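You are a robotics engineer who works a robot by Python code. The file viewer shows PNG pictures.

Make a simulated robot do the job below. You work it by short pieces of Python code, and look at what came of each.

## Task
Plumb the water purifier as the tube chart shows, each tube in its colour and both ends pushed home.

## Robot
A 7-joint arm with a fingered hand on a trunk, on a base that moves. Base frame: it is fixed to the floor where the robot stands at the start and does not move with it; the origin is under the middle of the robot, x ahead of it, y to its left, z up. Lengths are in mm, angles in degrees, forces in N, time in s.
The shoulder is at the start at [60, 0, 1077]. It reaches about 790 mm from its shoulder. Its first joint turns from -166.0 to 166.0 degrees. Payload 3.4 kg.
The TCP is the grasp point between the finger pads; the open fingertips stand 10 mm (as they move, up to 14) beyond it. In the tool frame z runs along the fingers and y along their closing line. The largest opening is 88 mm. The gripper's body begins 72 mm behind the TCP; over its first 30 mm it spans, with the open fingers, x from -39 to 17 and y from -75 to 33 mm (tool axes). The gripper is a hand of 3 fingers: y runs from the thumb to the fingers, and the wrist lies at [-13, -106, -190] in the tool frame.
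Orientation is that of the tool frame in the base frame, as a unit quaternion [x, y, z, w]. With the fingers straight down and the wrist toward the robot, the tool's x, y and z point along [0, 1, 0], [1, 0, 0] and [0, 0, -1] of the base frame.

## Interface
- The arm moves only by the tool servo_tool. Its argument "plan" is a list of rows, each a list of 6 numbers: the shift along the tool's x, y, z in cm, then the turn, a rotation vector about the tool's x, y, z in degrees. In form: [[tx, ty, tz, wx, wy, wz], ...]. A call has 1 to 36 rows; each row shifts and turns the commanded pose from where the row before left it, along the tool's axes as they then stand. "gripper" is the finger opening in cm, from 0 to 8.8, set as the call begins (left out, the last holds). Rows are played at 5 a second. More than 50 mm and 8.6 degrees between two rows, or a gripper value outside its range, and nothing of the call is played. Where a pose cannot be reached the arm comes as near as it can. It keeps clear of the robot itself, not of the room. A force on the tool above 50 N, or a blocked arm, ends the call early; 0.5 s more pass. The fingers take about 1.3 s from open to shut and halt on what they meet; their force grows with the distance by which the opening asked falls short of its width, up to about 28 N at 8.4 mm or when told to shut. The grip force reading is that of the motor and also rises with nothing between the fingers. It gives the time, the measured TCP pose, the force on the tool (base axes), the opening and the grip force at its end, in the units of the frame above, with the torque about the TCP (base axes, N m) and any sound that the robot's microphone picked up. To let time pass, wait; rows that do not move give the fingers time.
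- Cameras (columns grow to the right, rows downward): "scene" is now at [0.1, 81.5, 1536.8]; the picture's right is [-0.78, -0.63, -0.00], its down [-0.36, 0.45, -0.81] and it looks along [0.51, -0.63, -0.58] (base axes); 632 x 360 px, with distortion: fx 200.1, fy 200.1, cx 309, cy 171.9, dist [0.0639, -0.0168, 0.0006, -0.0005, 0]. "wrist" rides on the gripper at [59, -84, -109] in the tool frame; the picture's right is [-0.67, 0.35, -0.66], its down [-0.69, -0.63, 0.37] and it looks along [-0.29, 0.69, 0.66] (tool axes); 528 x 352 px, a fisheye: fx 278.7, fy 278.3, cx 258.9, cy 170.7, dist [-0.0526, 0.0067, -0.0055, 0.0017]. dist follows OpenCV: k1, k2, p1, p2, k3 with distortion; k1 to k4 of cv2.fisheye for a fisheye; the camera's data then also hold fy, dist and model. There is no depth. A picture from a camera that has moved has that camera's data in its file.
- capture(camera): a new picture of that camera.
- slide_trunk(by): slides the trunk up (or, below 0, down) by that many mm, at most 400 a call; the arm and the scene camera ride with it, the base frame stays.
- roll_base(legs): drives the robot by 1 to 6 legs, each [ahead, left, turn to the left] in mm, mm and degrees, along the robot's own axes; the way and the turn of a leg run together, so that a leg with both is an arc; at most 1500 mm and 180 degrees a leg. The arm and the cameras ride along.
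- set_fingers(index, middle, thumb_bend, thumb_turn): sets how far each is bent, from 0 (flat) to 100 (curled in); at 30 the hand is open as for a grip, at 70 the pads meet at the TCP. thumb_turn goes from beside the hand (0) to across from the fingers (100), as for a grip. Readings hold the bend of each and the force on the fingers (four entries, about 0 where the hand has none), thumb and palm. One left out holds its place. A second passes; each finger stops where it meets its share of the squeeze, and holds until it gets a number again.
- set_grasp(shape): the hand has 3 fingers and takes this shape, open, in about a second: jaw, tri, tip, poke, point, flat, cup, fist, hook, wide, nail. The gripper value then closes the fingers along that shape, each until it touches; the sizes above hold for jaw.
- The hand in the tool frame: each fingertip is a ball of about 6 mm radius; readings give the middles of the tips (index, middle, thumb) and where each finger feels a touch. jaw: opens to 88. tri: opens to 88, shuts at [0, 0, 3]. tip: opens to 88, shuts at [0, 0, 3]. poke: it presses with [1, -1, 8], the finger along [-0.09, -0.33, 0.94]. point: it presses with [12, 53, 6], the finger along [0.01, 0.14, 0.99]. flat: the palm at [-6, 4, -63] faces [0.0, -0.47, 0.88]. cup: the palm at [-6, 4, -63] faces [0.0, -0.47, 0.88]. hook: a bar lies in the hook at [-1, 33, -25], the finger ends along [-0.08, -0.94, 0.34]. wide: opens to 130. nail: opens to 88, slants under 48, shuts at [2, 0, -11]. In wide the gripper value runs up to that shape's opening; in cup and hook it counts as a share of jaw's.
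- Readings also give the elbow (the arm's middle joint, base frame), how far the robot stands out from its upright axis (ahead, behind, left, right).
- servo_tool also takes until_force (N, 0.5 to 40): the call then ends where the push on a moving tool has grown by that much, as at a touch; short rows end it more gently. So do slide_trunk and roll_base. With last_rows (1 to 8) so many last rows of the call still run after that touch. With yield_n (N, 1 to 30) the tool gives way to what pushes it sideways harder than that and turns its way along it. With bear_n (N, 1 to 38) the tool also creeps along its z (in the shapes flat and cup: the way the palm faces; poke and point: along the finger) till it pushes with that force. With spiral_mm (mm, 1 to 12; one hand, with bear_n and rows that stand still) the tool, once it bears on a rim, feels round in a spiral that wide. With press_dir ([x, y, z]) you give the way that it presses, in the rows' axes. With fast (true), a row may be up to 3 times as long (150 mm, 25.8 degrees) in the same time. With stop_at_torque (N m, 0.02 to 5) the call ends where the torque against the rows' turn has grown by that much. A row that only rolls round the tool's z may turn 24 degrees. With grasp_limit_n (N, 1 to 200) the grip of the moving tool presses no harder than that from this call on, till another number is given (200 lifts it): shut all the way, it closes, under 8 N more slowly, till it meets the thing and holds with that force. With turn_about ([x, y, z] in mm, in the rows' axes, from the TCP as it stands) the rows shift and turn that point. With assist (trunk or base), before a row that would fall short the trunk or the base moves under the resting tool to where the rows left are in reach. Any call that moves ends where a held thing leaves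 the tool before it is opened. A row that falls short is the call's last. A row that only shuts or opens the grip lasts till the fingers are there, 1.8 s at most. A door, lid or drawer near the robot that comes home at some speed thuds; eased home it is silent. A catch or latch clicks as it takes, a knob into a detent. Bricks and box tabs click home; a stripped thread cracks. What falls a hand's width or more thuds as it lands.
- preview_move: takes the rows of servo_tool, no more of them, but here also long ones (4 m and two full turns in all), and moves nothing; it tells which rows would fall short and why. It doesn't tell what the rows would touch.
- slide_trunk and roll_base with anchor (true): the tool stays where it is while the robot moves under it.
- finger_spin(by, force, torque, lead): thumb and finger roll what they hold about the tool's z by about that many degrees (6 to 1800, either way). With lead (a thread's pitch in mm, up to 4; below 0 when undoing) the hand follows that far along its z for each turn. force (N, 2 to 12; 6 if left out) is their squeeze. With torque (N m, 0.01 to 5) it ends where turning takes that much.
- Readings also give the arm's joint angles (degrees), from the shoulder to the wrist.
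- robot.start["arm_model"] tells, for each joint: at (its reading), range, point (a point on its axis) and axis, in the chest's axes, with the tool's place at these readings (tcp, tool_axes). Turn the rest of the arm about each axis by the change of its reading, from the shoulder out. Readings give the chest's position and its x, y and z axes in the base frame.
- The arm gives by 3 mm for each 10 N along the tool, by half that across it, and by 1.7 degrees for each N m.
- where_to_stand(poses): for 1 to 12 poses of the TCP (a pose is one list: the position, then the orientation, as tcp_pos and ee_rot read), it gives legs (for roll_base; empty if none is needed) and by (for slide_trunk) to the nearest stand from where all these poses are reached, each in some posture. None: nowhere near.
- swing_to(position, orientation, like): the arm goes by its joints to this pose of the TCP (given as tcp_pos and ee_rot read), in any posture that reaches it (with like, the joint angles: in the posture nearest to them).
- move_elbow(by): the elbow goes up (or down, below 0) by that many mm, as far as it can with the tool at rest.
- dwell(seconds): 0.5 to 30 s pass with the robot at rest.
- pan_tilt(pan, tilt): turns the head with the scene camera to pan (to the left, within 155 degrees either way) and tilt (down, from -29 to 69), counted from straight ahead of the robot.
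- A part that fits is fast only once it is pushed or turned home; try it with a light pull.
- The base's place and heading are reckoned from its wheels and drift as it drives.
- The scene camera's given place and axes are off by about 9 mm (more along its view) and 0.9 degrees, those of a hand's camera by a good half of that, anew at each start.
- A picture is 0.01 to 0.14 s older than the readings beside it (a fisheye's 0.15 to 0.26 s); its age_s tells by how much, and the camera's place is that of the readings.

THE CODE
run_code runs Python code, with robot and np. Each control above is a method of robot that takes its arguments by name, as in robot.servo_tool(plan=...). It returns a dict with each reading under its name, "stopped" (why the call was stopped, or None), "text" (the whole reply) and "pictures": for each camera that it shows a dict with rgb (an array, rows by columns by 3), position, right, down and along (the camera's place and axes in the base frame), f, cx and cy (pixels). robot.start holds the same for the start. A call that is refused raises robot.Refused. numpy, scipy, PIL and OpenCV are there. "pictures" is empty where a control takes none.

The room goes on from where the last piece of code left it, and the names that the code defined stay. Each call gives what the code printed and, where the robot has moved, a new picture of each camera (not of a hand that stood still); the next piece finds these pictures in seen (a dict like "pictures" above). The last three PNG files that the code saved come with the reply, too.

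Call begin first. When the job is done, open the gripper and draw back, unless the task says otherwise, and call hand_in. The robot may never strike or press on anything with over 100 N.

Request:
begin()

```text
The code runs in /workdir/runs/start0.
time: 0.0
tcp_pos: [176.8, -327.1, 1259.6]
ee_rot: [0.707, 0.707, 0.0, 0.0]
force: [-0.1, 0.2, 0.1]
wrist_torque: [-0.01, 0.0, 0.0]
gripper_width: 87.4
finger_force: 0.1
shape: jaw
bend: [30.0, 30.0, 30.0, 97.0]
finger forces: [0.1, 0.0, 0.0, 0.0, 0.1, 0.0]
fingertips: [[4.3, 48.7, 3.1], [-8.4, 49.6, 3.9], [0.1, -50.8, 0.8]]
joint angles: [-33.9, -44.1, -65.9, 71.4, -18.6, 94.6, -43.6]
elbow: [-65.4, -121.6, 1274.2]
trunk travel left (down, up): [-550.0, 40.0]
robot x, y, heading: [2.8, -2.7, 0.1]
stands out: [245.0, 245.0, 237.0, 391.0]
chest position: [-1.6, -0.1, 1076.6]
chest axes: [[1.0, 0.0, 0.0011], [0.0, 1.0, 0.0001], [-0.0011, -0.0001, 1.0]]
head pan, tilt: [-51.0, 35.4]
at 0 s; pictures: scene, wrist
```

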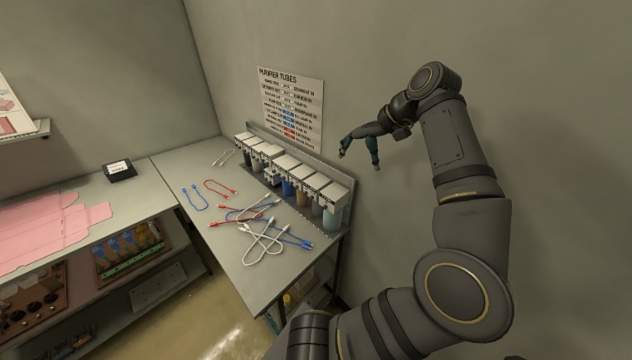

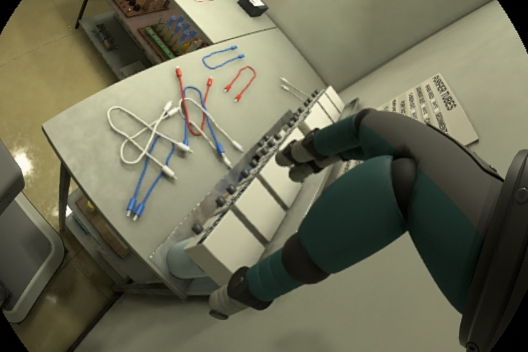

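```python
import json, cv2
from PIL import Image
s=robot.start
for k,v in s.items():
    if k not in('pictures','text'): print(k,v)
for c,p in s['pictures'].items():
    print(c,{k:v for k,v in p.items() if k!='rgb'})
    im=Image.fromarray(p['rgb']); im.resize((im.width*3,im.height*3),Image.LANCZOS).save(c+'_big.png')
```

```text
stopped None
time 0.0
tcp_pos [176.8, -327.1, 1259.6]
ee_rot [0.707, 0.707, 0.0, 0.0]
force [-0.1, 0.2, 0.1]
wrist_torque [-0.01, 0.0, 0.0]
gripper_width 87.4
finger_force 0.1
shape jaw
bend [30.0, 30.0, 30.0, 97.0]
finger forces [0.1, 0.0, 0.0, 0.0, 0.1, 0.0]
fingertips [[4.3, 48.7, 3.1], [-8.4, 49.6, 3.9], [0.1, -50.8, 0.8]]
joint angles [-33.9, -44.1, -65.9, 71.4, -18.6, 94.6, -43.6]
elbow [-65.4, -121.6, 1274.2]
trunk travel left (down, up) [-550.0, 40.0]
robot x, y, heading [2.8, -2.7, 0.1]
stands out [245.0, 245.0, 237.0, 391.0]
chest position [-1.6, -0.1, 1076.6]
chest axes [[1.0, 0.0, 0.0011], [0.0, 1.0, 0.0001], [-0.0011, -0.0001, 1.0]]
head pan, tilt [-51.0, 35.4]
arm_model {'at': [-33.91, -44.12, -65.89, 71.36, -18.57, 94.59, -43.59], 'range': [[-164.0, 164.0], [-84.0, 118.0], [-147.0, 147.0], [2.0, 147.0], [-164.0, 164.0], [-115.0, 115.0], [-172.0, 172.0]], 'point': [[61.0, 0.1, -153.2], [61.2, 0.1, 0.3], [16.1, -30.2, 56.4], [-63.3, -121.4, 197.1], [-37.6, -195.7, 266.8], [74.1, -340.8, 372.1], [116.2, -340.8, 316.2]], 'axis': [[-0.0011, -0.0001, -1.0], [-0.5579, 0.8299, 0.0005], [-0.577, -0.3883, 0.7185], [0.3166, 0.7046, 0.635], [0.529, -0.6868, 0.4984], [0.5509, 0.7247, 0.414], [0.6011, -0.0004, -0.7992]], 'slides': [False, False, False, False, False, False, False], 'tcp': [179.8, -328.2, 182.2], 'tool_axes': [[-0.0001, 1.0, -0.0006], [1.0, 0.0001, -0.0009], [-0.0009, -0.0006, -1.0]]}
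scene {'position': array([1.0000e-01, 8.1500e+01, 1.5368e+03]), 'right': array([-0.7772, -0.6292, -0.0009]), 'down': array([-0.364 ,  0.4508, -0.815 ]), 'along': array([ 0.5133, -0.6331, -0.5794]), 'f': 200.1, 'cx': 309.0, 'cy': 171.9, 'fy': 200.1, 'dist': array([ 0.0639, -0.0168,  0.0006, -0.0005,  0.    ]), 'model': 'radial', 'age_s': 0.096}
wrist {'position': array([  93.8, -270.8, 1369.1]), 'right': array([ 0.348 , -0.6684,  0.6573]), 'down': array([-0.6294, -0.6863, -0.3645]), 'along': array([ 0.6947, -0.2869, -0.6595]), 'f': 278.7, 'cx': 258.9, 'cy': 170.7, 'fy': 278.3, 'dist': array([-0.0526,  0.0067, -0.0055,  0.0017]), 'model': 'fisheye', 'age_s': 0.19}
at 0 s; pictures: scene_big.png, wrist_big.png
```

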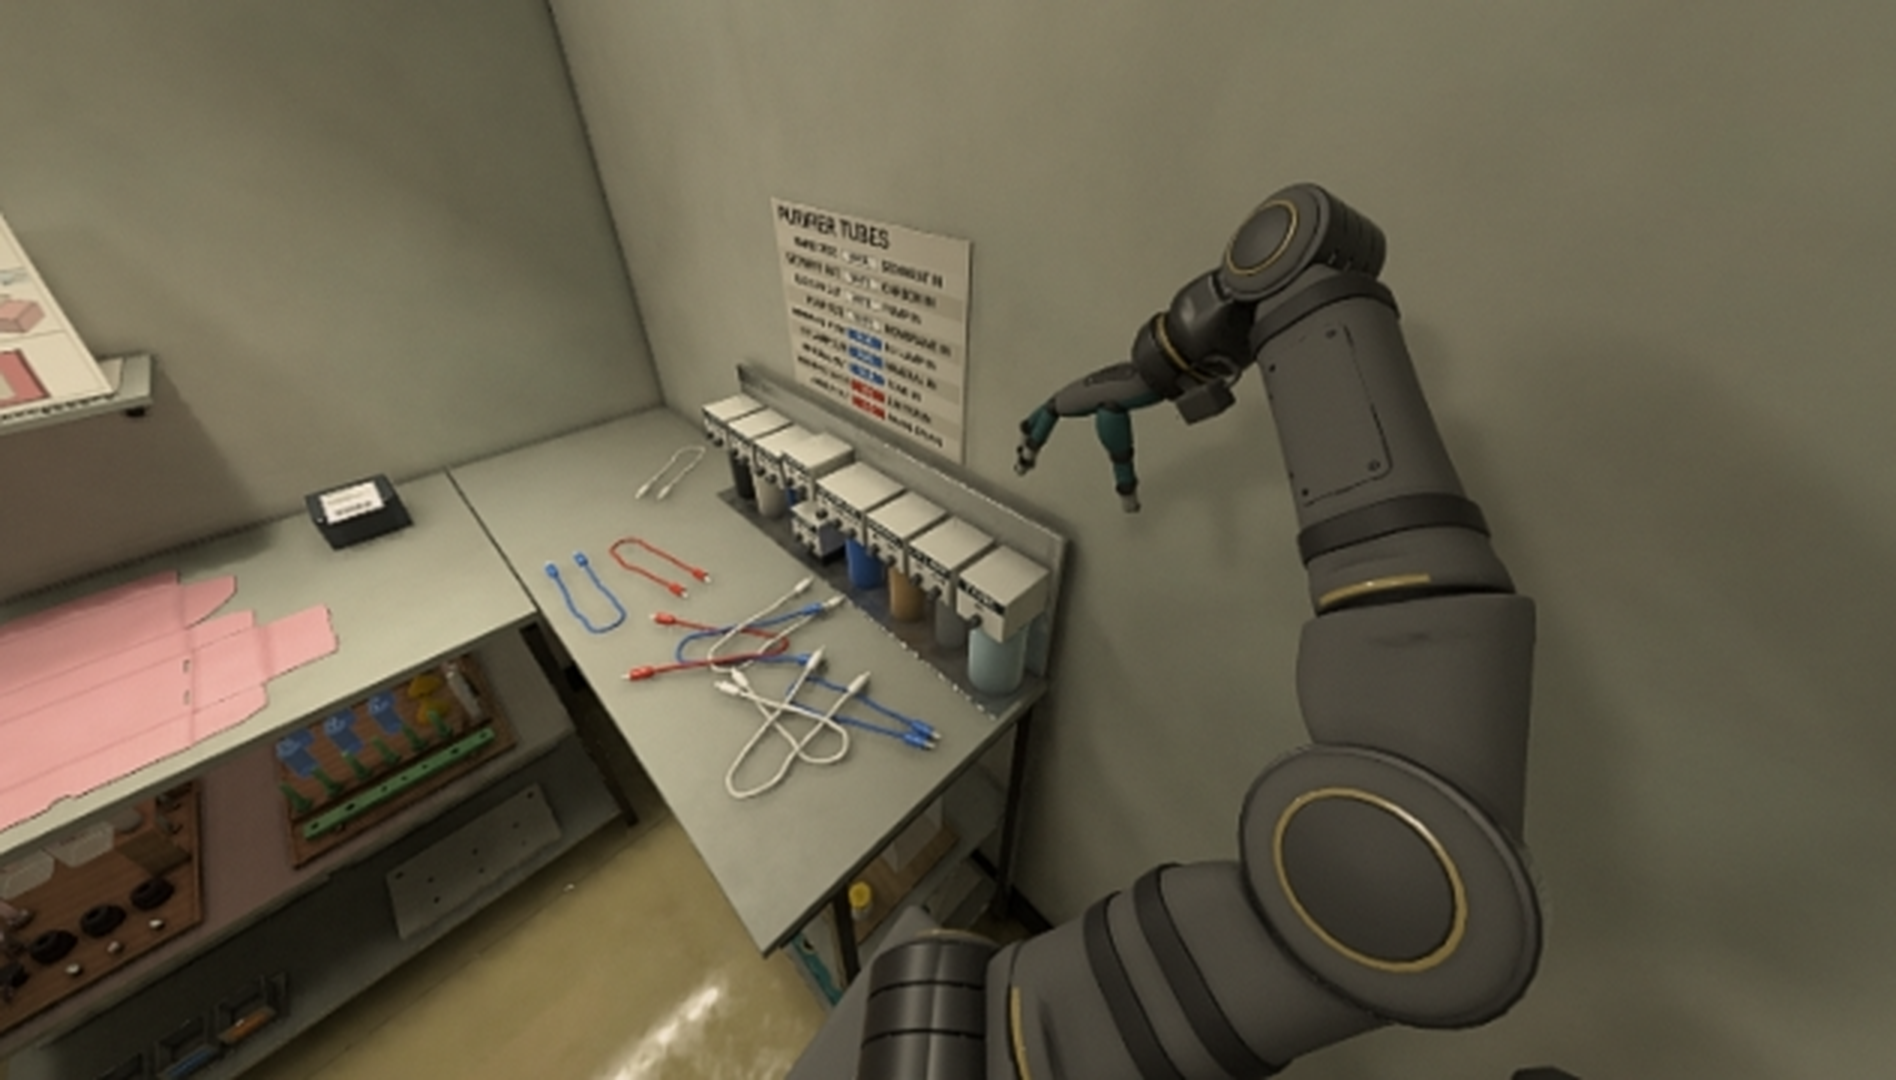

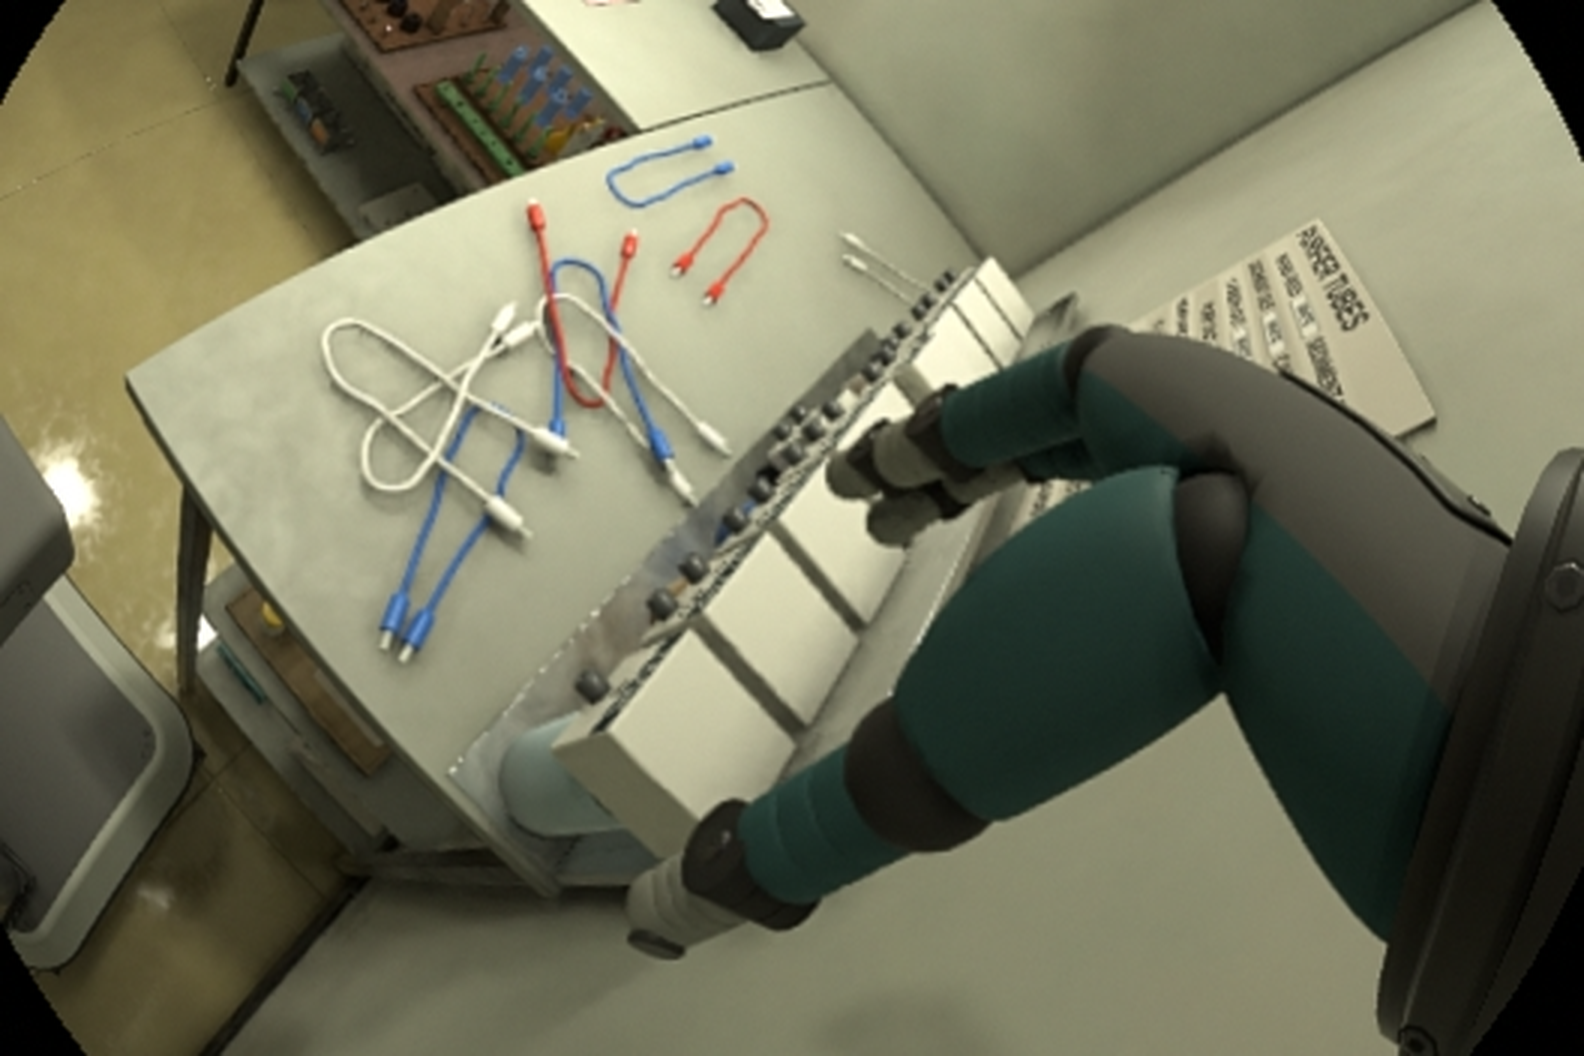

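```python
import time, os
lib = r'''
import numpy as np, cv2, time, pickle
from PIL import Image, ImageDraw
from scipy.spatial.transform import Rotation as Rot
np.set_printoptions(precision=2,suppress=True,linewidth=160)
def Kof(p): return np.array([[p['f'],0,p['cx']],[0,p.get('fy',p['f']),p['cy']],[0,0,1.]])
def Rof(p): return np.stack([p['right'],p['down'],p['along']],1)
def camray(p,uv):
    uv=np.array(uv,float).reshape(-1,1,2)
    if p['model']=='fisheye':
        x=(uv[:,0,0]-p['cx'])/p['f']; y=(uv[:,0,1]-p['cy'])/p['fy']; rd=np.hypot(x,y)+1e-12; th=rd.copy(); k=p['dist']
        for i in range(20):
            t2=th*th
            th=th-(th*(1+k[0]*t2+k[1]*t2**2+k[2]*t2**3+k[3]*t2**4)-rd)/(1+3*k[0]*t2+5*k[1]*t2**2+7*k[2]*t2**3+9*k[3]*t2**4)
        d=np.stack([x/rd*np.sin(th),y/rd*np.sin(th),np.cos(th)],1)
    else:
        n=cv2.undistortPointsIter(uv,Kof(p),np.array(p['dist']),None,None,(3,100,1e-9))[:,0]
        d=np.c_[n,np.ones(len(n))]; d/=np.linalg.norm(d,axis=1)[:,None]
    return d
def ray(p,uv):
    d=camray(p,uv)@Rof(p).T
    d/=np.linalg.norm(d,axis=1)[:,None]
    return d[0] if np.ndim(uv)==1 else d
def camproj(p,c):
    if p['model']=='fisheye':
        r=np.hypot(c[:,0],c[:,1])+1e-12; th=np.arctan2(r,c[:,2]); k=p['dist']; t2=th*th
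        td=th*(1+k[0]*t2+k[1]*t2**2+k[2]*t2**3+k[3]*t2**4)
        td=np.where(th>1.35,10,td)
        return np.stack([p['cx']+p['f']*td*c[:,0]/r,p['cy']+p['fy']*td*c[:,1]/r],1)
    k1,k2,p1,p2,k3=p['dist']; z=np.maximum(c[:,2],1e-6); x=c[:,0]/z;y=c[:,1]/z;r2=x*x+y*y
    g=1+k1*r2+k2*r2**2+k3*r2**3
    u=np.stack([p['cx']+p['f']*(x*g+2*p1*x*y+p2*(r2+2*x*x)),p['cy']+p['fy']*(y*g+p1*(r2+2*y*y)+2*p2*x*y)],1)
    u[r2>4.2]=-1e4
    return u
def proj(p,X):
    X=np.array(X,float); c=(X.reshape(-1,3)-p['position'])@Rof(p)
    u=camproj(p,c)
    return u[0] if X.ndim==1 else u
def tri(obs):
    A=np.zeros((3,3));b=np.zeros(3)
    for p,uv in obs:
        d=ray(p,uv);M=np.eye(3)-np.outer(d,d);A+=M;b+=M@p['position']
    X=np.linalg.solve(A,b)
    return X,[float(np.round(np.linalg.norm(proj(p,X)-uv),1)) for p,uv in obs]
def onplane(p,uv,val,ax=2):
    d=ray(p,uv); return p['position']+d*(val-p['position'][ax])/d[ax]
def big(p,name,box=None,s=3,grid=0):
    rgb=p['rgb'] if isinstance(p,dict) else p
    if box is None: box=(0,0,rgb.shape[1],rgb.shape[0])
    im=Image.fromarray(rgb).crop(box); im=im.resize((int(im.width*s),int(im.height*s)),Image.BICUBIC)
    if grid:
        d=ImageDraw.Draw(im)
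        for u in range(-(-box[0]//grid)*grid,box[2],grid):
            x=(u-box[0]+.5)*s; d.line([(x,0),(x,8)],fill=(255,255,0)); d.text((x+2,8),str(u),fill=(255,255,0))
        for v in range(-(-box[1]//grid)*grid,box[3],grid):
            y=(v-box[1]+.5)*s; d.line([(0,y),(8,y)],fill=(255,255,0)); d.text((10,y-4),str(v),fill=(255,255,0))
    im.save(name); return im
def rectify(p,O,U,V,w,h,res):
    # picture of the plane O+a*U+b*V, a in 0..w (right), b in 0..h (down), res px/mm
    a,b=np.meshgrid(np.arange(int(w*res))/res,np.arange(int(h*res))/res)
    X=np.array(O,float)+a.reshape(-1,1)*np.array(U,float)+b.reshape(-1,1)*np.array(V,float)
    u=proj(p,X).astype(np.float32).reshape(a.shape+(2,))
    return cv2.remap(p['rgb'],u[...,0],u[...,1],cv2.INTER_CUBIC)
'''
open('lib.py','w').write(lib); exec(lib)
S0=robot.start['pictures']['scene'];W0=robot.start['pictures']['wrist']
def t3(a,b): return tri([(S0,(np.array(a)-1)/3),(W0,(np.array(b)-1)/3)])
print('corner',t3((767,950),(128,375)))
print('seam',t3((537,612),(640,130)),t3((447,468),(828,82)))
print('red',t3((640,673),(537,218)),t3((664,620),(630,243)))
print('blue',t3((918,741),(395,612)),t3((551,571),(703,143)))
print('port',t3((975,622),(592,685)))
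print('chart',t3((772,198),(1318,220)),t3((970,241),(1435,418)))
print('box',t3((1008,603),(603,735)),t3((703,406),(990,257)))
```

```text
corner (array([298.73, -17.09, 802.69]), [1.4, 1.8])
seam (array([1012.38,  -93.39,  790.52]), [0.7, 0.9]) (array([1650.39, -178.46,  791.2 ]), [0.5, 0.6])
red (array([ 734.93, -125.27,  804.41]), [0.5, 0.8]) (array([ 806.47, -208.62,  809.07]), [0.9, 1.3])
blue (array([ 324.4 , -292.53,  814.82]), [0.9, 1.5]) (array([1097.56, -156.27,  795.4 ]), [0.6, 0.8])
port (array([ 310.69, -397.96,  963.89]), [0.5, 1.0])
chart (array([ 842.27, -582.73, 1395.67]), [1.0, 1.3]) (array([ 428.19, -525.41, 1394.85]), [0.9, 1.7])
box (array([ 262.14, -396.51, 1026.25]), [0.0, 0.2]) (array([1055.15, -505.17, 1016.42]), [0.4, 0.7])
at 0 s; pictures: none, as the robot has not moved
```

```python
ims=[];PAN={}
for pan,tilt in [(0,45),(60,45),(130,45),(-10,69)]:
    r=robot.pan_tilt(pan=pan,tilt=tilt)
    p=robot.capture(camera='scene')['pictures']['scene'];PAN[pan]=p; ims.append(p['rgb'])
big(np.vstack([np.hstack(ims[:2]),np.hstack(ims[2:])]),'a.png',s=1.5)
print(r['text'])
```

```text
time: 7.7
tcp_pos: [176.8, -327.3, 1259.4]
ee_rot: [0.707, 0.707, 0.0, 0.0]
force: [0.9, 0.1, -0.3]
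wrist_torque: [0.03, -0.04, 0.01]
gripper_width: 87.4
finger_force: 0.1
shape: jaw
bend: [30.0, 30.0, 30.0, 97.0]
finger forces: [0.0, 0.1, 0.0, 0.0, 0.0, 0.1]
fingertips: [[4.3, 48.7, 3.1], [-8.4, 49.6, 3.9], [0.1, -50.8, 0.8]]
joint angles: [-33.9, -44.2, -65.9, 71.4, -18.6, 94.5, -43.6]
elbow: [-67.4, -123.5, 1274.8]
trunk travel left (down, up): [-550.0, 40.0]
robot x, y, heading: [2.8, -2.7, 0.1]
stands out: [245.0, 245.0, 237.0, 391.0]
chest position: [-1.6, -0.1, 1076.6]
chest axes: [[1.0, 0.0, 0.0011], [0.0, 1.0, 0.0001], [-0.0011, -0.0001, 1.0]]
head pan, tilt: [-10.0, 68.8]
at 8 s; pictures: scene, wrist, a.png
```

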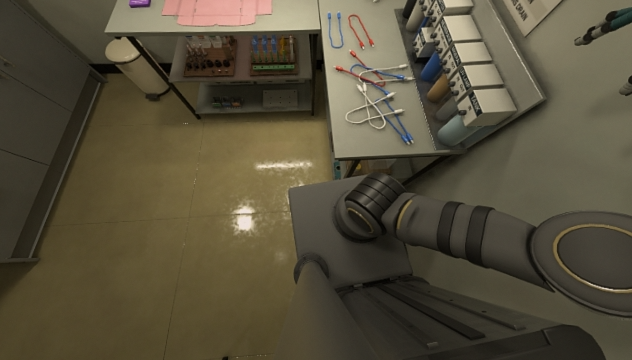

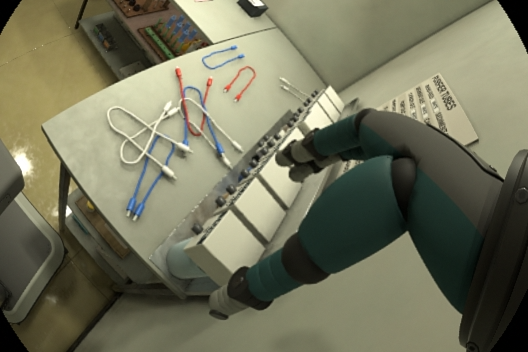

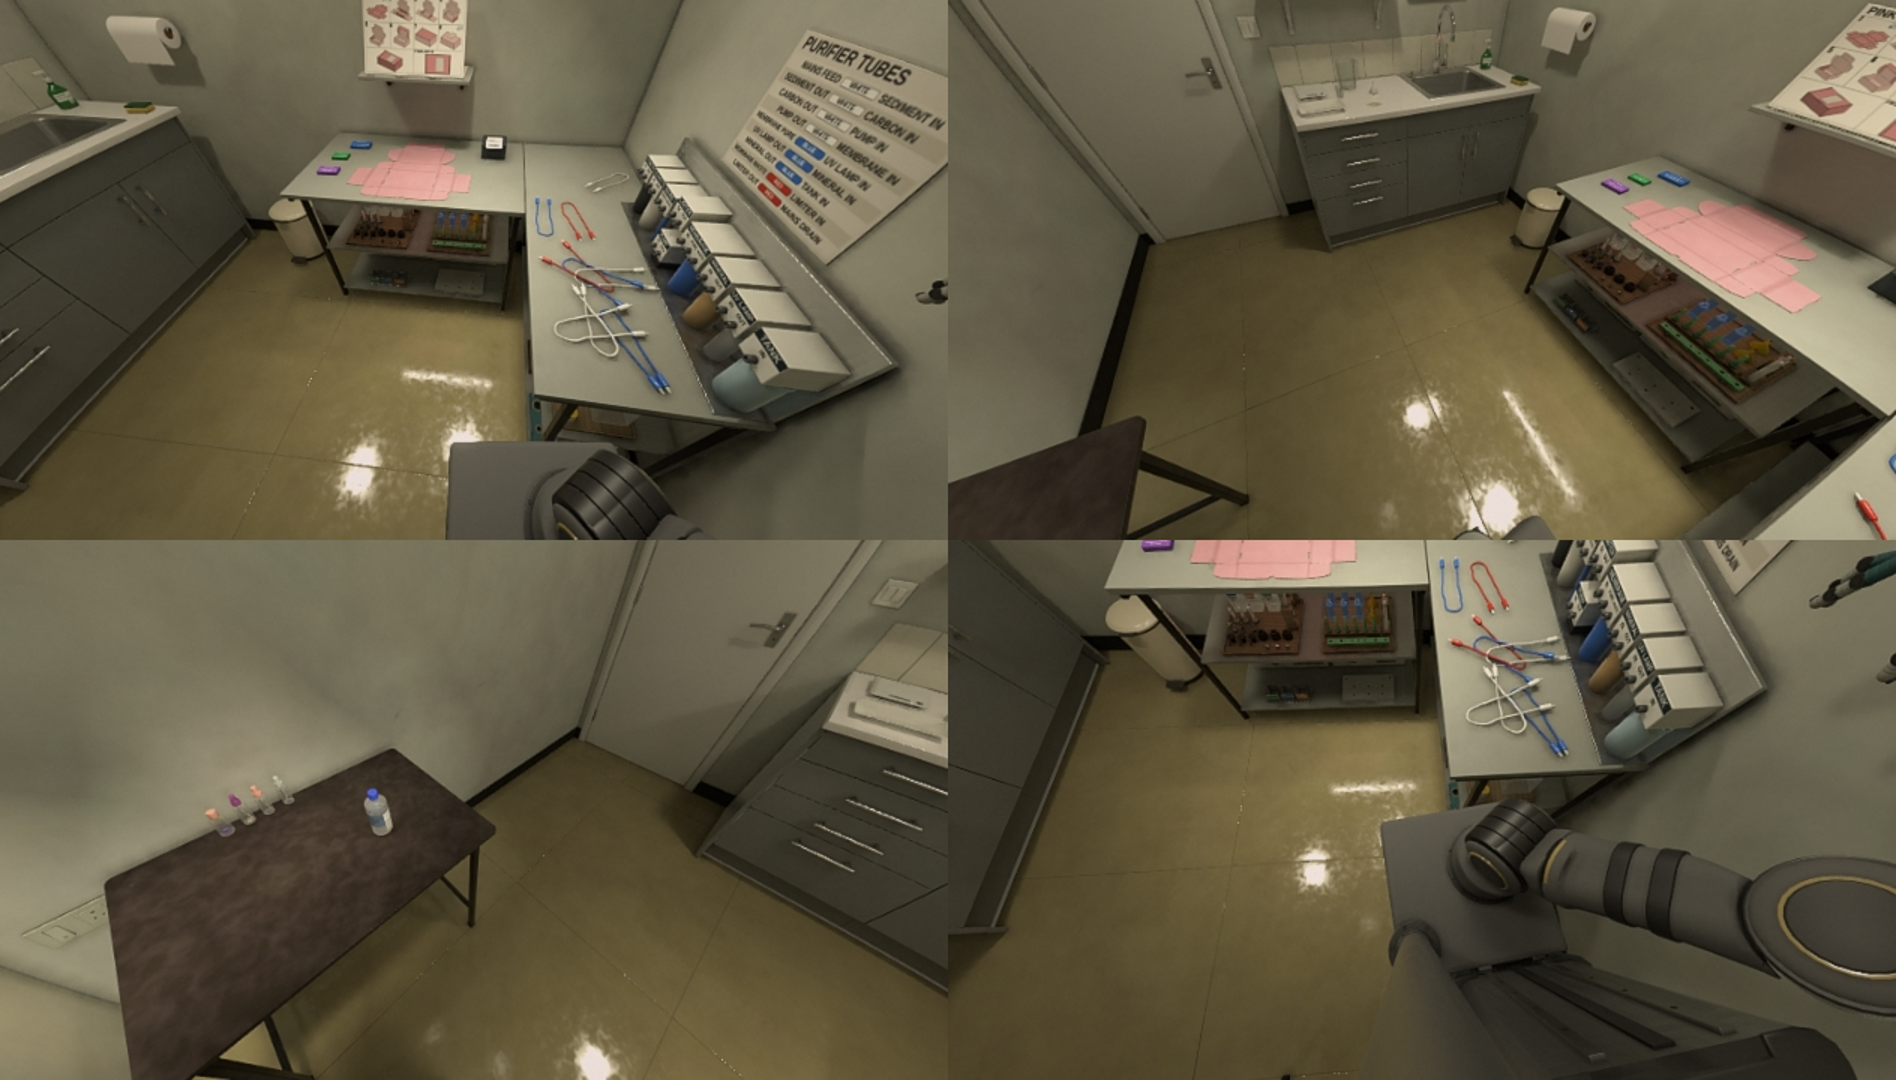

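```python
def f(p,uv,off,z): return onplane(p,(np.array(uv)-off)/1.5,z)
print('bench corner',f(PAN[0],(535,396),(0,0),800),'seam',f(PAN[0],(524,212),(0,0),800),'tbl2 corner',f(PAN[0],(282,193),(0,0),800),'bench wall corner',f(PAN[0],(770,424),(0,0),800))
print('dark table',f(PAN[130],(494,830),(0,540),750),f(PAN[130],(190,1075),(0,540),750),f(PAN[130],(472,925),(0,540),0))
print('cabinet',f(PAN[60],(1330,248),(948,0),0),f(PAN[0],(250,238),(0,0),0))
print('legs',f(PAN[0],(345,294),(0,0),0),f(PAN[0],(505,309),(0,0),0))
top=rectify(PAN[0],(1750,150,800),(-1,0,0),(0,-1,0),1600,850,1)
top=rectify(PAN[0],(1750,-700,800),(-1,0,0),(0,1,0),1600,850,1)
Image.fromarray(top).save('a.png')
```

```text
bench corner [300.67  -6.65 800.  ] seam [1009.87  -83.48  800.  ] tbl2 corner [1137.64  923.26  800.  ] bench wall corner [ 253.76 -490.99  800.  ]
dark table [-441.9   766.75  750.  ] [-536.15  -54.19  750.  ] [-485.56  730.65    0.  ]
cabinet [ 278.79 1941.15    0.  ] [1761.61 1751.2     0.  ]
legs [1227.27  909.48    0.  ] [1109.36  -95.2     0.  ]
at 8 s; pictures: a.png
```

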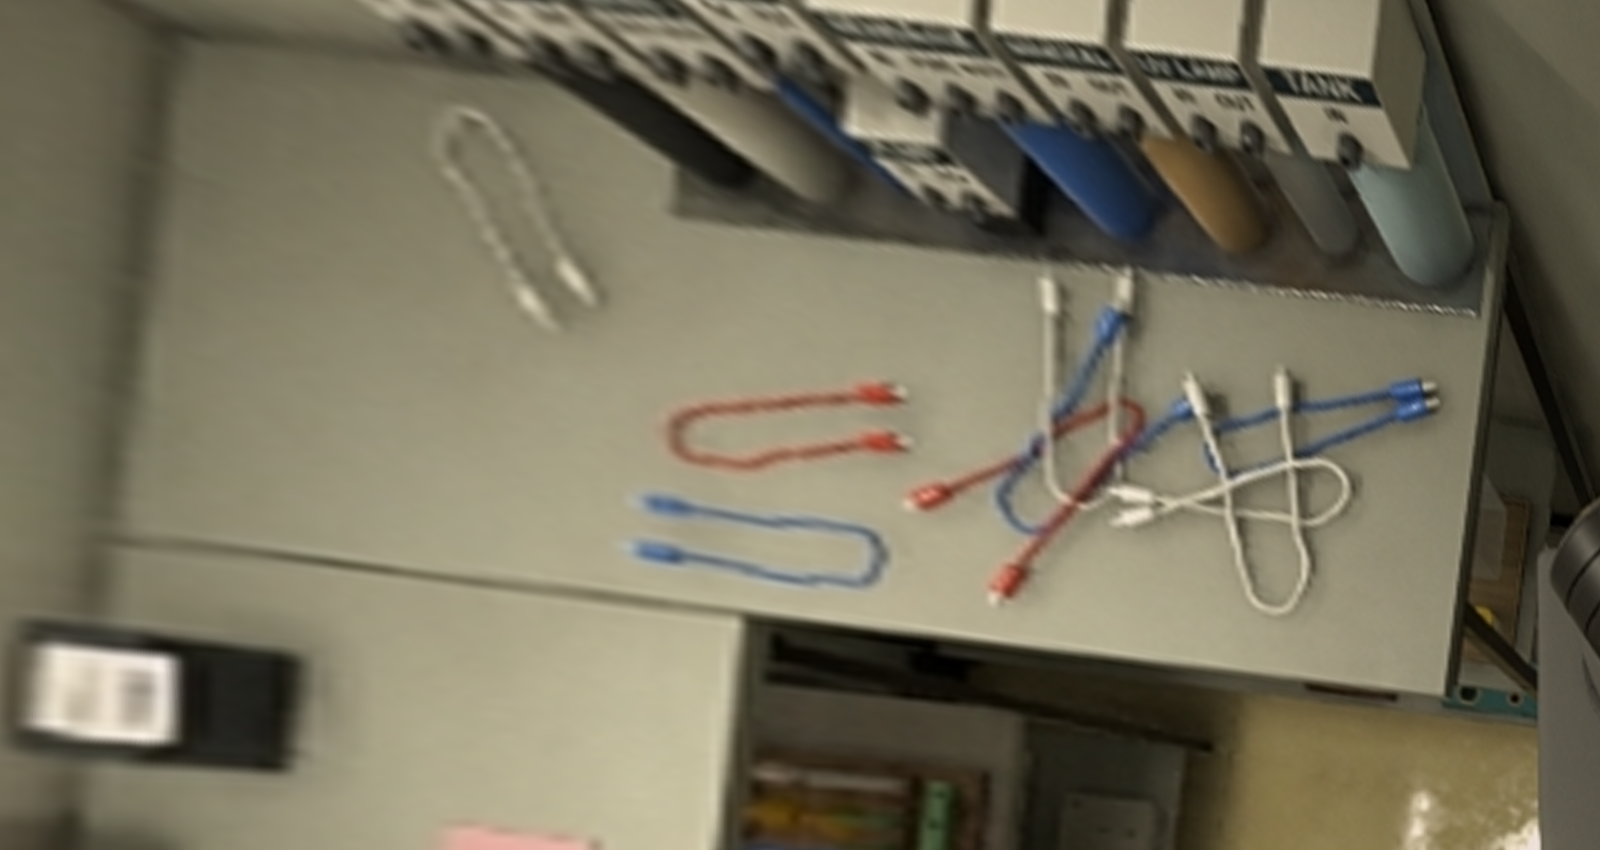

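```python
def brief(r):
    print({k:r[k] for k in ['stopped','time','tcp_pos','ee_rot','force','gripper_width','finger_force','joint angles','robot x, y, heading'] if k in r}, r.get('sound',''))
r=robot.roll_base(legs=[[0,450,0],[610,0,0],[0,0,-96.5]]);brief(r)
r=robot.pan_tilt(pan=0,tilt=45); print(r['text'])
```

```text
{'stopped': None, 'time': 17.4, 'tcp_pos': [269.2, 319.5, 1259.3], 'ee_rot': [0.998, -0.064, 0.0, 0.002], 'force': [-0.1, -0.4, -0.3], 'gripper_width': 87.5, 'finger_force': 0.1, 'joint angles': [-33.9, -44.2, -65.9, 71.4, -18.6, 94.5, -43.6], 'robot x, y, heading': [617.5, 453.6, -97.3]} 
time: 18.7
tcp_pos: [269.3, 319.1, 1259.3]
ee_rot: [0.998, -0.062, 0.0, 0.001]
force: [0.1, 0.2, -0.2]
wrist_torque: [-0.02, 0.0, -0.03]
gripper_width: 87.5
finger_force: 0.0
shape: jaw
bend: [30.0, 30.0, 30.0, 97.0]
finger forces: [0.1, 0.0, 0.0, 0.1, 0.0, 0.0]
fingertips: [[4.3, 48.7, 3.1], [-8.4, 49.6, 3.9], [0.1, -50.8, 0.8]]
joint angles: [-33.9, -44.2, -65.9, 71.4, -18.6, 94.5, -43.6]
elbow: [503.5, 534.7, 1274.6]
trunk travel left (down, up): [-550.0, 40.0]
robot x, y, heading: [617.5, 453.6, -97.2]
stands out: [278.0, 280.0, 271.0, 391.0]
chest position: [618.3, 455.2, 1076.6]
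chest axes: [[-0.1242, -0.9923, 0.0011], [0.9923, -0.1242, 0.0001], [0.0001, 0.0011, 1.0]]
head pan, tilt: [0.1, 45.0]
at 19 s; pictures: scene, wrist
```

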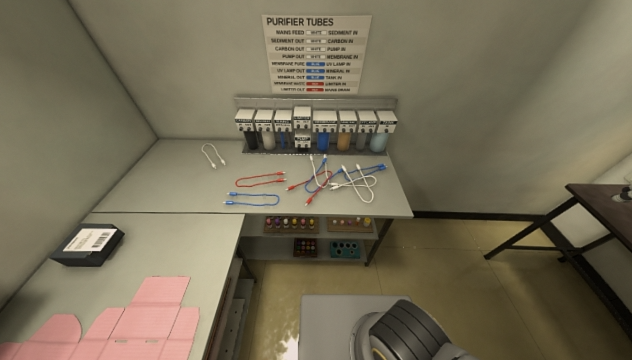

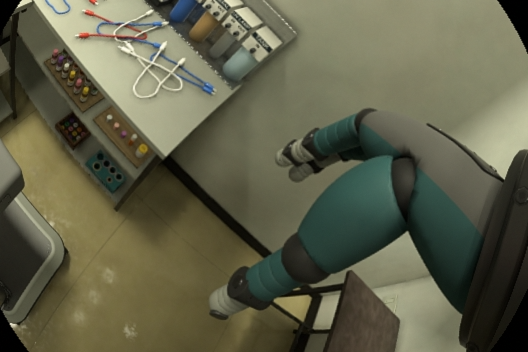

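```python
S1=seen['scene'];W1=seen['wrist']
big(S1,'a.png',(190,0,430,230),s=5,grid=20)
print({k:v for k,v in S1.items() if k!='rgb'})
for uv in [(413,216),(243,213),(92,212),(388,152),(241,153)]: print(uv,onplane(S1,uv,800))
print('shelf leg',onplane(S1,(366,266),0),onplane(S1,(253,280),0))
print('chest box', onplane(S1,(301,295),900),onplane(S1,(408,295),900))
print(tri([(S1,(413,216)),(W1,(164,158))]))
```

```text
{'position': array([ 770.8,  406.2, 1521.1]), 'right': array([-0.99,  0.12, -0.  ]), 'down': array([ 0.09,  0.7 , -0.71]), 'along': array([-0.09, -0.7 , -0.71]), 'f': 200.1, 'cx': 309.0, 'cy': 171.9, 'fy': 200.1, 'dist': array([ 0.06, -0.02,  0.  , -0.  ,  0.  ]), 'model': 'radial', 'age_s': 0.086}
(413, 216) [288.17  -3.16 800.  ]
(243, 213) [ 986.77 -102.86  800.  ]
(92, 212) [1587.9  -191.09  800.  ]
(388, 152) [ 222.49 -413.34  800.  ]
(241, 153) [1040.38 -506.38  800.  ]
shelf leg [ 292.51 -100.41    0.  ] [1095.39 -108.59    0.  ]
chest box [772.93 249.63 900.  ] [489.25 281.91 900.  ]
(array([278.69,  -8.45, 782.54]), [1.0, 1.6])
at 19 s; pictures: a.png
```

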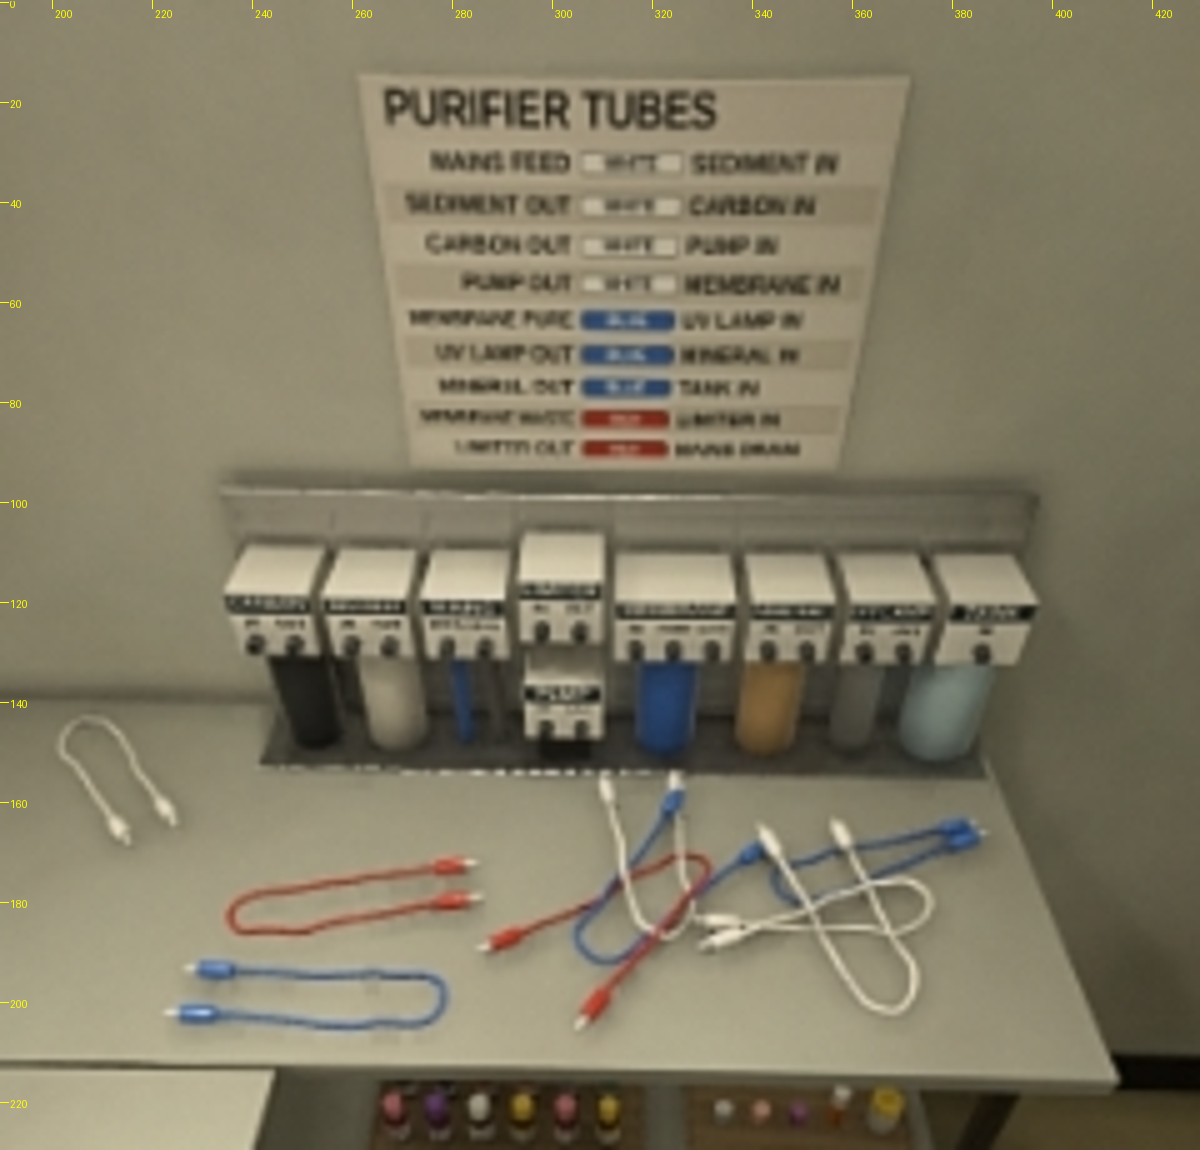

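```python
lib2=r'''
from scipy.optimize import least_squares
AM=robot.start['arm_model']
AQ=np.array(AM['at']);AP=np.array(AM['point']);AA=np.array(AM['axis']);AA/=np.linalg.norm(AA,axis=1)[:,None]
ARNG=np.array(AM['range']);ATCP=np.array(AM['tcp']);AR=np.array(AM['tool_axes']).T
def rodr(a,t):
    K=np.array([[0,-a[2],a[1]],[a[2],0,-a[0]],[-a[1],a[0],0]]);return np.eye(3)+np.sin(t)*K+(1-np.cos(t))*K@K
def fk(q,full=False):
    R=np.eye(3);t=np.zeros(3);pts=[];axs=[]
    for i in range(7):
        pts.append(R@AP[i]+t);axs.append(R@AA[i])
        Ri=rodr(AA[i],np.radians(q[i]-AQ[i]));t=R@(AP[i]-Ri@AP[i])+t;R=R@Ri
    if full: return R@ATCP+t,R@AR,np.array(pts),np.array(axs)
    return R@ATCP+t,R@AR
def ik(P,R,q0,it=80,margin=3,center=0.0):
    q=np.array(q0,float);lo=ARNG[:,0]+margin;hi=ARNG[:,1]-margin;q=np.clip(q,lo,hi)
    for i in range(it):
        p,r,pts,axs=fk(q,True)
        e=np.r_[P-p,200*Rot.from_matrix(R@r.T).as_rotvec()]
        if np.linalg.norm(e)<0.2 and (center==0 or i>30): break
        J=np.vstack([np.cross(axs,p-pts).T,200*axs.T]);act=np.ones(7)
        for k in range(2):
            Jk=J*act;Ji=Jk.T@np.linalg.inv(Jk@Jk.T+100*np.eye(6));dq=Ji@e
            if center and i<30:
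                x=(q-(lo+hi)/2)/((hi-lo)/2);dq+=(np.eye(7)-np.linalg.pinv(J)@J)@(-center*x**3)
            bad=((q<=lo)&(dq<0))|((q>=hi)&(dq>0))
            if not bad.any():break
            act[bad]=0
        m=np.abs(dq).max()
        if m>.3:dq*=.3/m
        q=np.clip(q+np.degrees(dq),lo,hi)
    p,r=fk(q)
    return q,np.linalg.norm(np.r_[P-p,200*Rot.from_matrix(R@r.T).as_rotvec()])
def unit(v): v=np.array(v,float);return v/np.linalg.norm(v)
def Rz(a): return Rot.from_euler('z',a,degrees=True).as_matrix()
'''
open('lib2.py','w').write(lib2);exec(lib2)
p,R,pts,axs=fk([0]*7,True);print(p,R,pts,axs,sep='\n')
p,R,pts,axs=fk(AQ,True);print((pts-p)@R, axs@R)
```

```text
[ 91.83  12.95 786.58]
[[-0.  -0.8  0.6]
 [ 1.   0.   0. ]
 [-0.   0.6  0.8]]
[[  61.      0.1  -153.2 ]
 [  61.19    0.09    0.3 ]
 [  61.25    0.14   78.4 ]
 [  95.73    0.12  260.69]
 [  61.7     0.18  360.09]
 [  61.89    0.19  571.32]
 [  61.96    0.26  641.3 ]]
[[-0. -0. -1.]
 [-0.  1. -0.]
 [ 0.  0.  1.]
 [ 0.  1. -0.]
 [ 0.  0.  1.]
 [ 0.  1. -0.]
 [ 0.  0.  1.]]
[[ 328.51 -118.47  335.31]
 [ 328.42 -118.4   181.81]
 [ 298.09 -163.56  125.77]
 [ 206.82 -243.09  -14.81]
 [ 132.47 -217.46  -84.48]
 [ -12.7  -105.87 -189.8 ]
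 [ -12.67  -63.72 -133.94]] [[ 0.   -0.    1.  ]
 [ 0.83 -0.56 -0.  ]
 [-0.39 -0.58 -0.72]
 [ 0.7   0.32 -0.64]
 [-0.69  0.53 -0.5 ]
 [ 0.72  0.55 -0.41]
 [ 0.    0.6   0.8 ]]
at 19 s; pictures: none, as the robot has not moved
```

```python
lib3=r'''
ST={}
def upd(r):
    ST['r']=r;ST['P']=np.array(r['tcp_pos'],float);ST['R']=Rot.from_quat(r['ee_rot']).as_matrix();ST['q']=np.array(r['joint angles'])
    ST['C']=np.array(r['chest position']);ST['CR']=np.array(r['chest axes']).T
    for c,p in r.get('pictures',{}).items():
        p['P']=ST['P'].copy();p['R']=ST['R'].copy();p['q']=ST['q'].copy();ST[c]=p
    return r
def snd(r):
    return [l for l in r['text'].split('\n') if any(w in l.lower() for w in('sound','click','thud','heard','stopp','short','spiral','felt','sank','slid'))]
def brief(r,tag=''):
    print(tag,'t',r['time'],'P',r['tcp_pos'],'F',r['force'],'w',r['gripper_width'],'ff',r['finger_force'],'q',np.round(r['joint angles']).astype(int).tolist(),r['stopped'] or '',snd(r) or '')
def rows_between(P0,R0,P1,R1,step=25,rstep=6,n=None):
    rv=Rot.from_matrix(R0.T@R1).as_rotvec()
    if n is None: n=max(1,int(np.ceil(max(np.linalg.norm(P1-P0)/step,np.degrees(np.linalg.norm(rv))/rstep))))
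    rows=[]
    for i in range(n):
        Ri=R0@Rot.from_rotvec(rv*i/n).as_matrix()
        rows.append([float(x) for x in np.r_[Ri.T@(P1-P0)/n/10,np.degrees(rv)/n]])
    return rows
def cap(c='wrist'):
    r=robot.capture(camera=c);p=r['pictures'][c]
    if 'tcp_pos' in r: upd(r)
    else:
        p['P']=ST['P'].copy();p['R']=ST['R'].copy();p['q']=ST['q'].copy();ST[c]=p
    return p
'''
open('lib3.py','w').write(lib3);exec(lib3)
r=upd(robot.roll_base(legs=[[235,90,0]]));brief(r);print(r['robot x, y, heading'])
r=robot.capture(camera='scene');print(r.keys());print(r['text'])
```

```text
t 20.6 P [331.3, 73.4, 1259.6] F [-0.2, -0.2, -0.8] w 87.5 ff 0.2 q [-34, -44, -66, 71, -19, 94, -44]  
[680.2, 208.7, -97.3]
dict_keys(['stopped', 'text', 'taken', 'pictures'])
taken
at 21 s; pictures: scene, wrist
```

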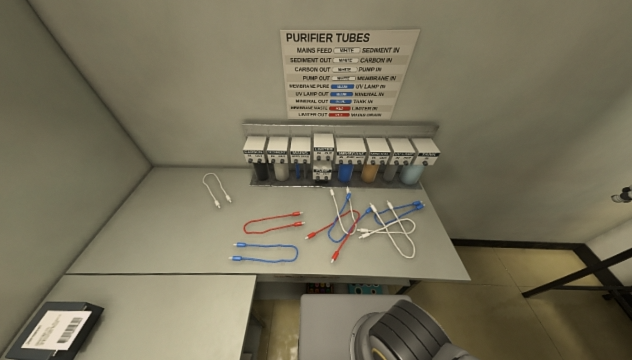

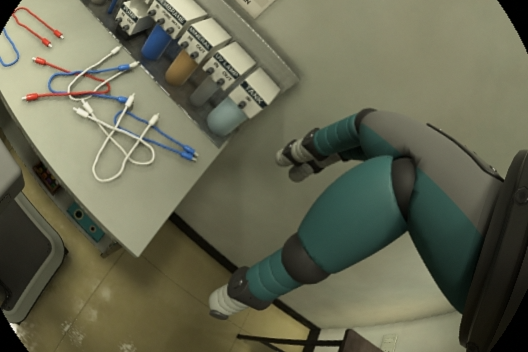

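```python
lib3=lib3+r'''
TB={'R':Rz(7.3),'t':np.zeros(3)}
def tob(X): return TB['R']@np.array(X,float)+TB['t']
def fromb(X): return TB['R'].T@(np.array(X,float)-TB['t'])
def conv(p):
    p=dict(p);p['position']=tob(p['position'])
    for k in('right','down','along'):p[k]=TB['R']@p[k]
    p['P']=ST['P'].copy();p['R']=ST['R'].copy();p['q']=ST['q'].copy()
    return p
def upd(r):
    ST['r']=r;ST['P']=tob(r['tcp_pos']);ST['R']=TB['R']@Rot.from_quat(r['ee_rot']).as_matrix();ST['q']=np.array(r['joint angles'])
    ST['C']=tob(r['chest position']);ST['CR']=TB['R']@np.array(r['chest axes']).T;ST['F']=TB['R']@np.array(r['force']);ST['T']=TB['R']@np.array(r['wrist_torque'])
    for c,p in r.get('pictures',{}).items(): ST[c]=conv(p)
    return r
def cap(c='wrist'):
    ST[c]=conv(robot.capture(camera=c)['pictures'][c]);return ST[c]
R0N=np.array([[0,1,0],[1,0,0],[0,0,-1.]])
def ori(yaw=0,pitch=0,roll=0,el=0):
    # plug axis = Rz(yaw)(-v); pitch: hand leans back from the plug tip; roll about plug axis; el: tip raised
    return Rz(yaw)@Rot.from_euler('x',-el,degrees=True).as_matrix()@Rot.from_euler('y',roll,degrees=True).as_matrix()@Rot.from_euler('x',-pitch,degrees=True).as_matrix()@R0N
def ypr(R):
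    M=R@R0N.T
    e=Rot.from_matrix(M).as_euler('ZYX',degrees=True);return np.array([e[0],-e[2],e[1]])
def brief(r=None,tag=''):
    r=r or ST['r']
    print(tag,'t',r['time'],'P',ST['P'].round(1),'ypr',ypr(ST['R']).round(1),'F',ST['F'].round(1),'w',r['gripper_width'],'ff',r['finger_force'],'q',np.round(r['joint angles']).astype(int).tolist(),'Cz',round(ST['C'][2]),r['stopped'] or '',snd(r) or '')
def ikb(P,R,q0=None,C=None,**k):
    C=ST['C'] if C is None else np.array(C,float)
    return ik(ST['CR'].T@(np.array(P,float)-C),ST['CR'].T@R,ST['q'] if q0 is None else q0,**k)
def move(P=None,R=None,step=25,rstep=6,hold=0,quiet=False,n=None,**kw):
    P=ST['P'] if P is None else np.array(P,float);R=ST['R'] if R is None else R
    rows=rows_between(ST['P'],ST['R'],P,R,step,rstep,n)+[[0]*6]*hold
    while rows:
        r=upd(robot.servo_tool(plan=rows[:36],**kw));rows=rows[36:]
        if r['stopped']:break
    e=np.linalg.norm(ST['P']-P);er=np.degrees(Rot.from_matrix(ST['R'].T@R).magnitude())
    if not quiet or r['stopped'] or e>4 or er>2: brief(r,'err %.1f %.1f'%(e,er))
    return r
def preview(P,R):
    return robot.preview_move(plan=rows_between(ST['P'],ST['R'],np.array(P,float),R,40,8)[:36])['text']
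'''
open('lib3.py','w').write(lib3);exec(lib3)
upd(r0:=robot.dwell(seconds=0.5));brief()
print(ori(0,25),ypr(ori(10,25,5)))
S2=cap('scene')
print('edge',onplane(S2,(470,279),800),onplane(S2,(256,275),800),onplane(S2,(66,273),800))
print(preview((450,-100,1100),ori(0,0)))
print(ikb((450,-100,1100),ori(0,0)))
big(S2,'a.png',(190,100,450,280),s=6,grid=20)
```

```text
t 21.1 P [ 320.3  114.9 1258.7] ypr [-89.9  -0.1  -0.1] F [-0.7  0.3 -0.3] w 87.5 ff 0.0 q [-34, -44, -66, 71, -19, 94, -44] Cz 1077  
[[ 0.    1.    0.  ]
 [ 0.91  0.   -0.42]
 [-0.42  0.   -0.91]] [10. 25.  5.]
edge [286.05  29.84 800.  ] [982.8   26.27 800.  ] [1598.39    8.41  800.  ]
every row is in reach
fingertips at the last pose, as now bent (base frame): [[482.0, -159.0, 1098.0], [481.0, -173.0, 1097.0], [383.0, -151.0, 1099.0]]
(array([-95.58, -61.16, -85.65,  70.27, -25.55, 106.31, -89.91]), np.float64(0.10591647561208366))
at 21 s; pictures: scene, wrist, a.png
```

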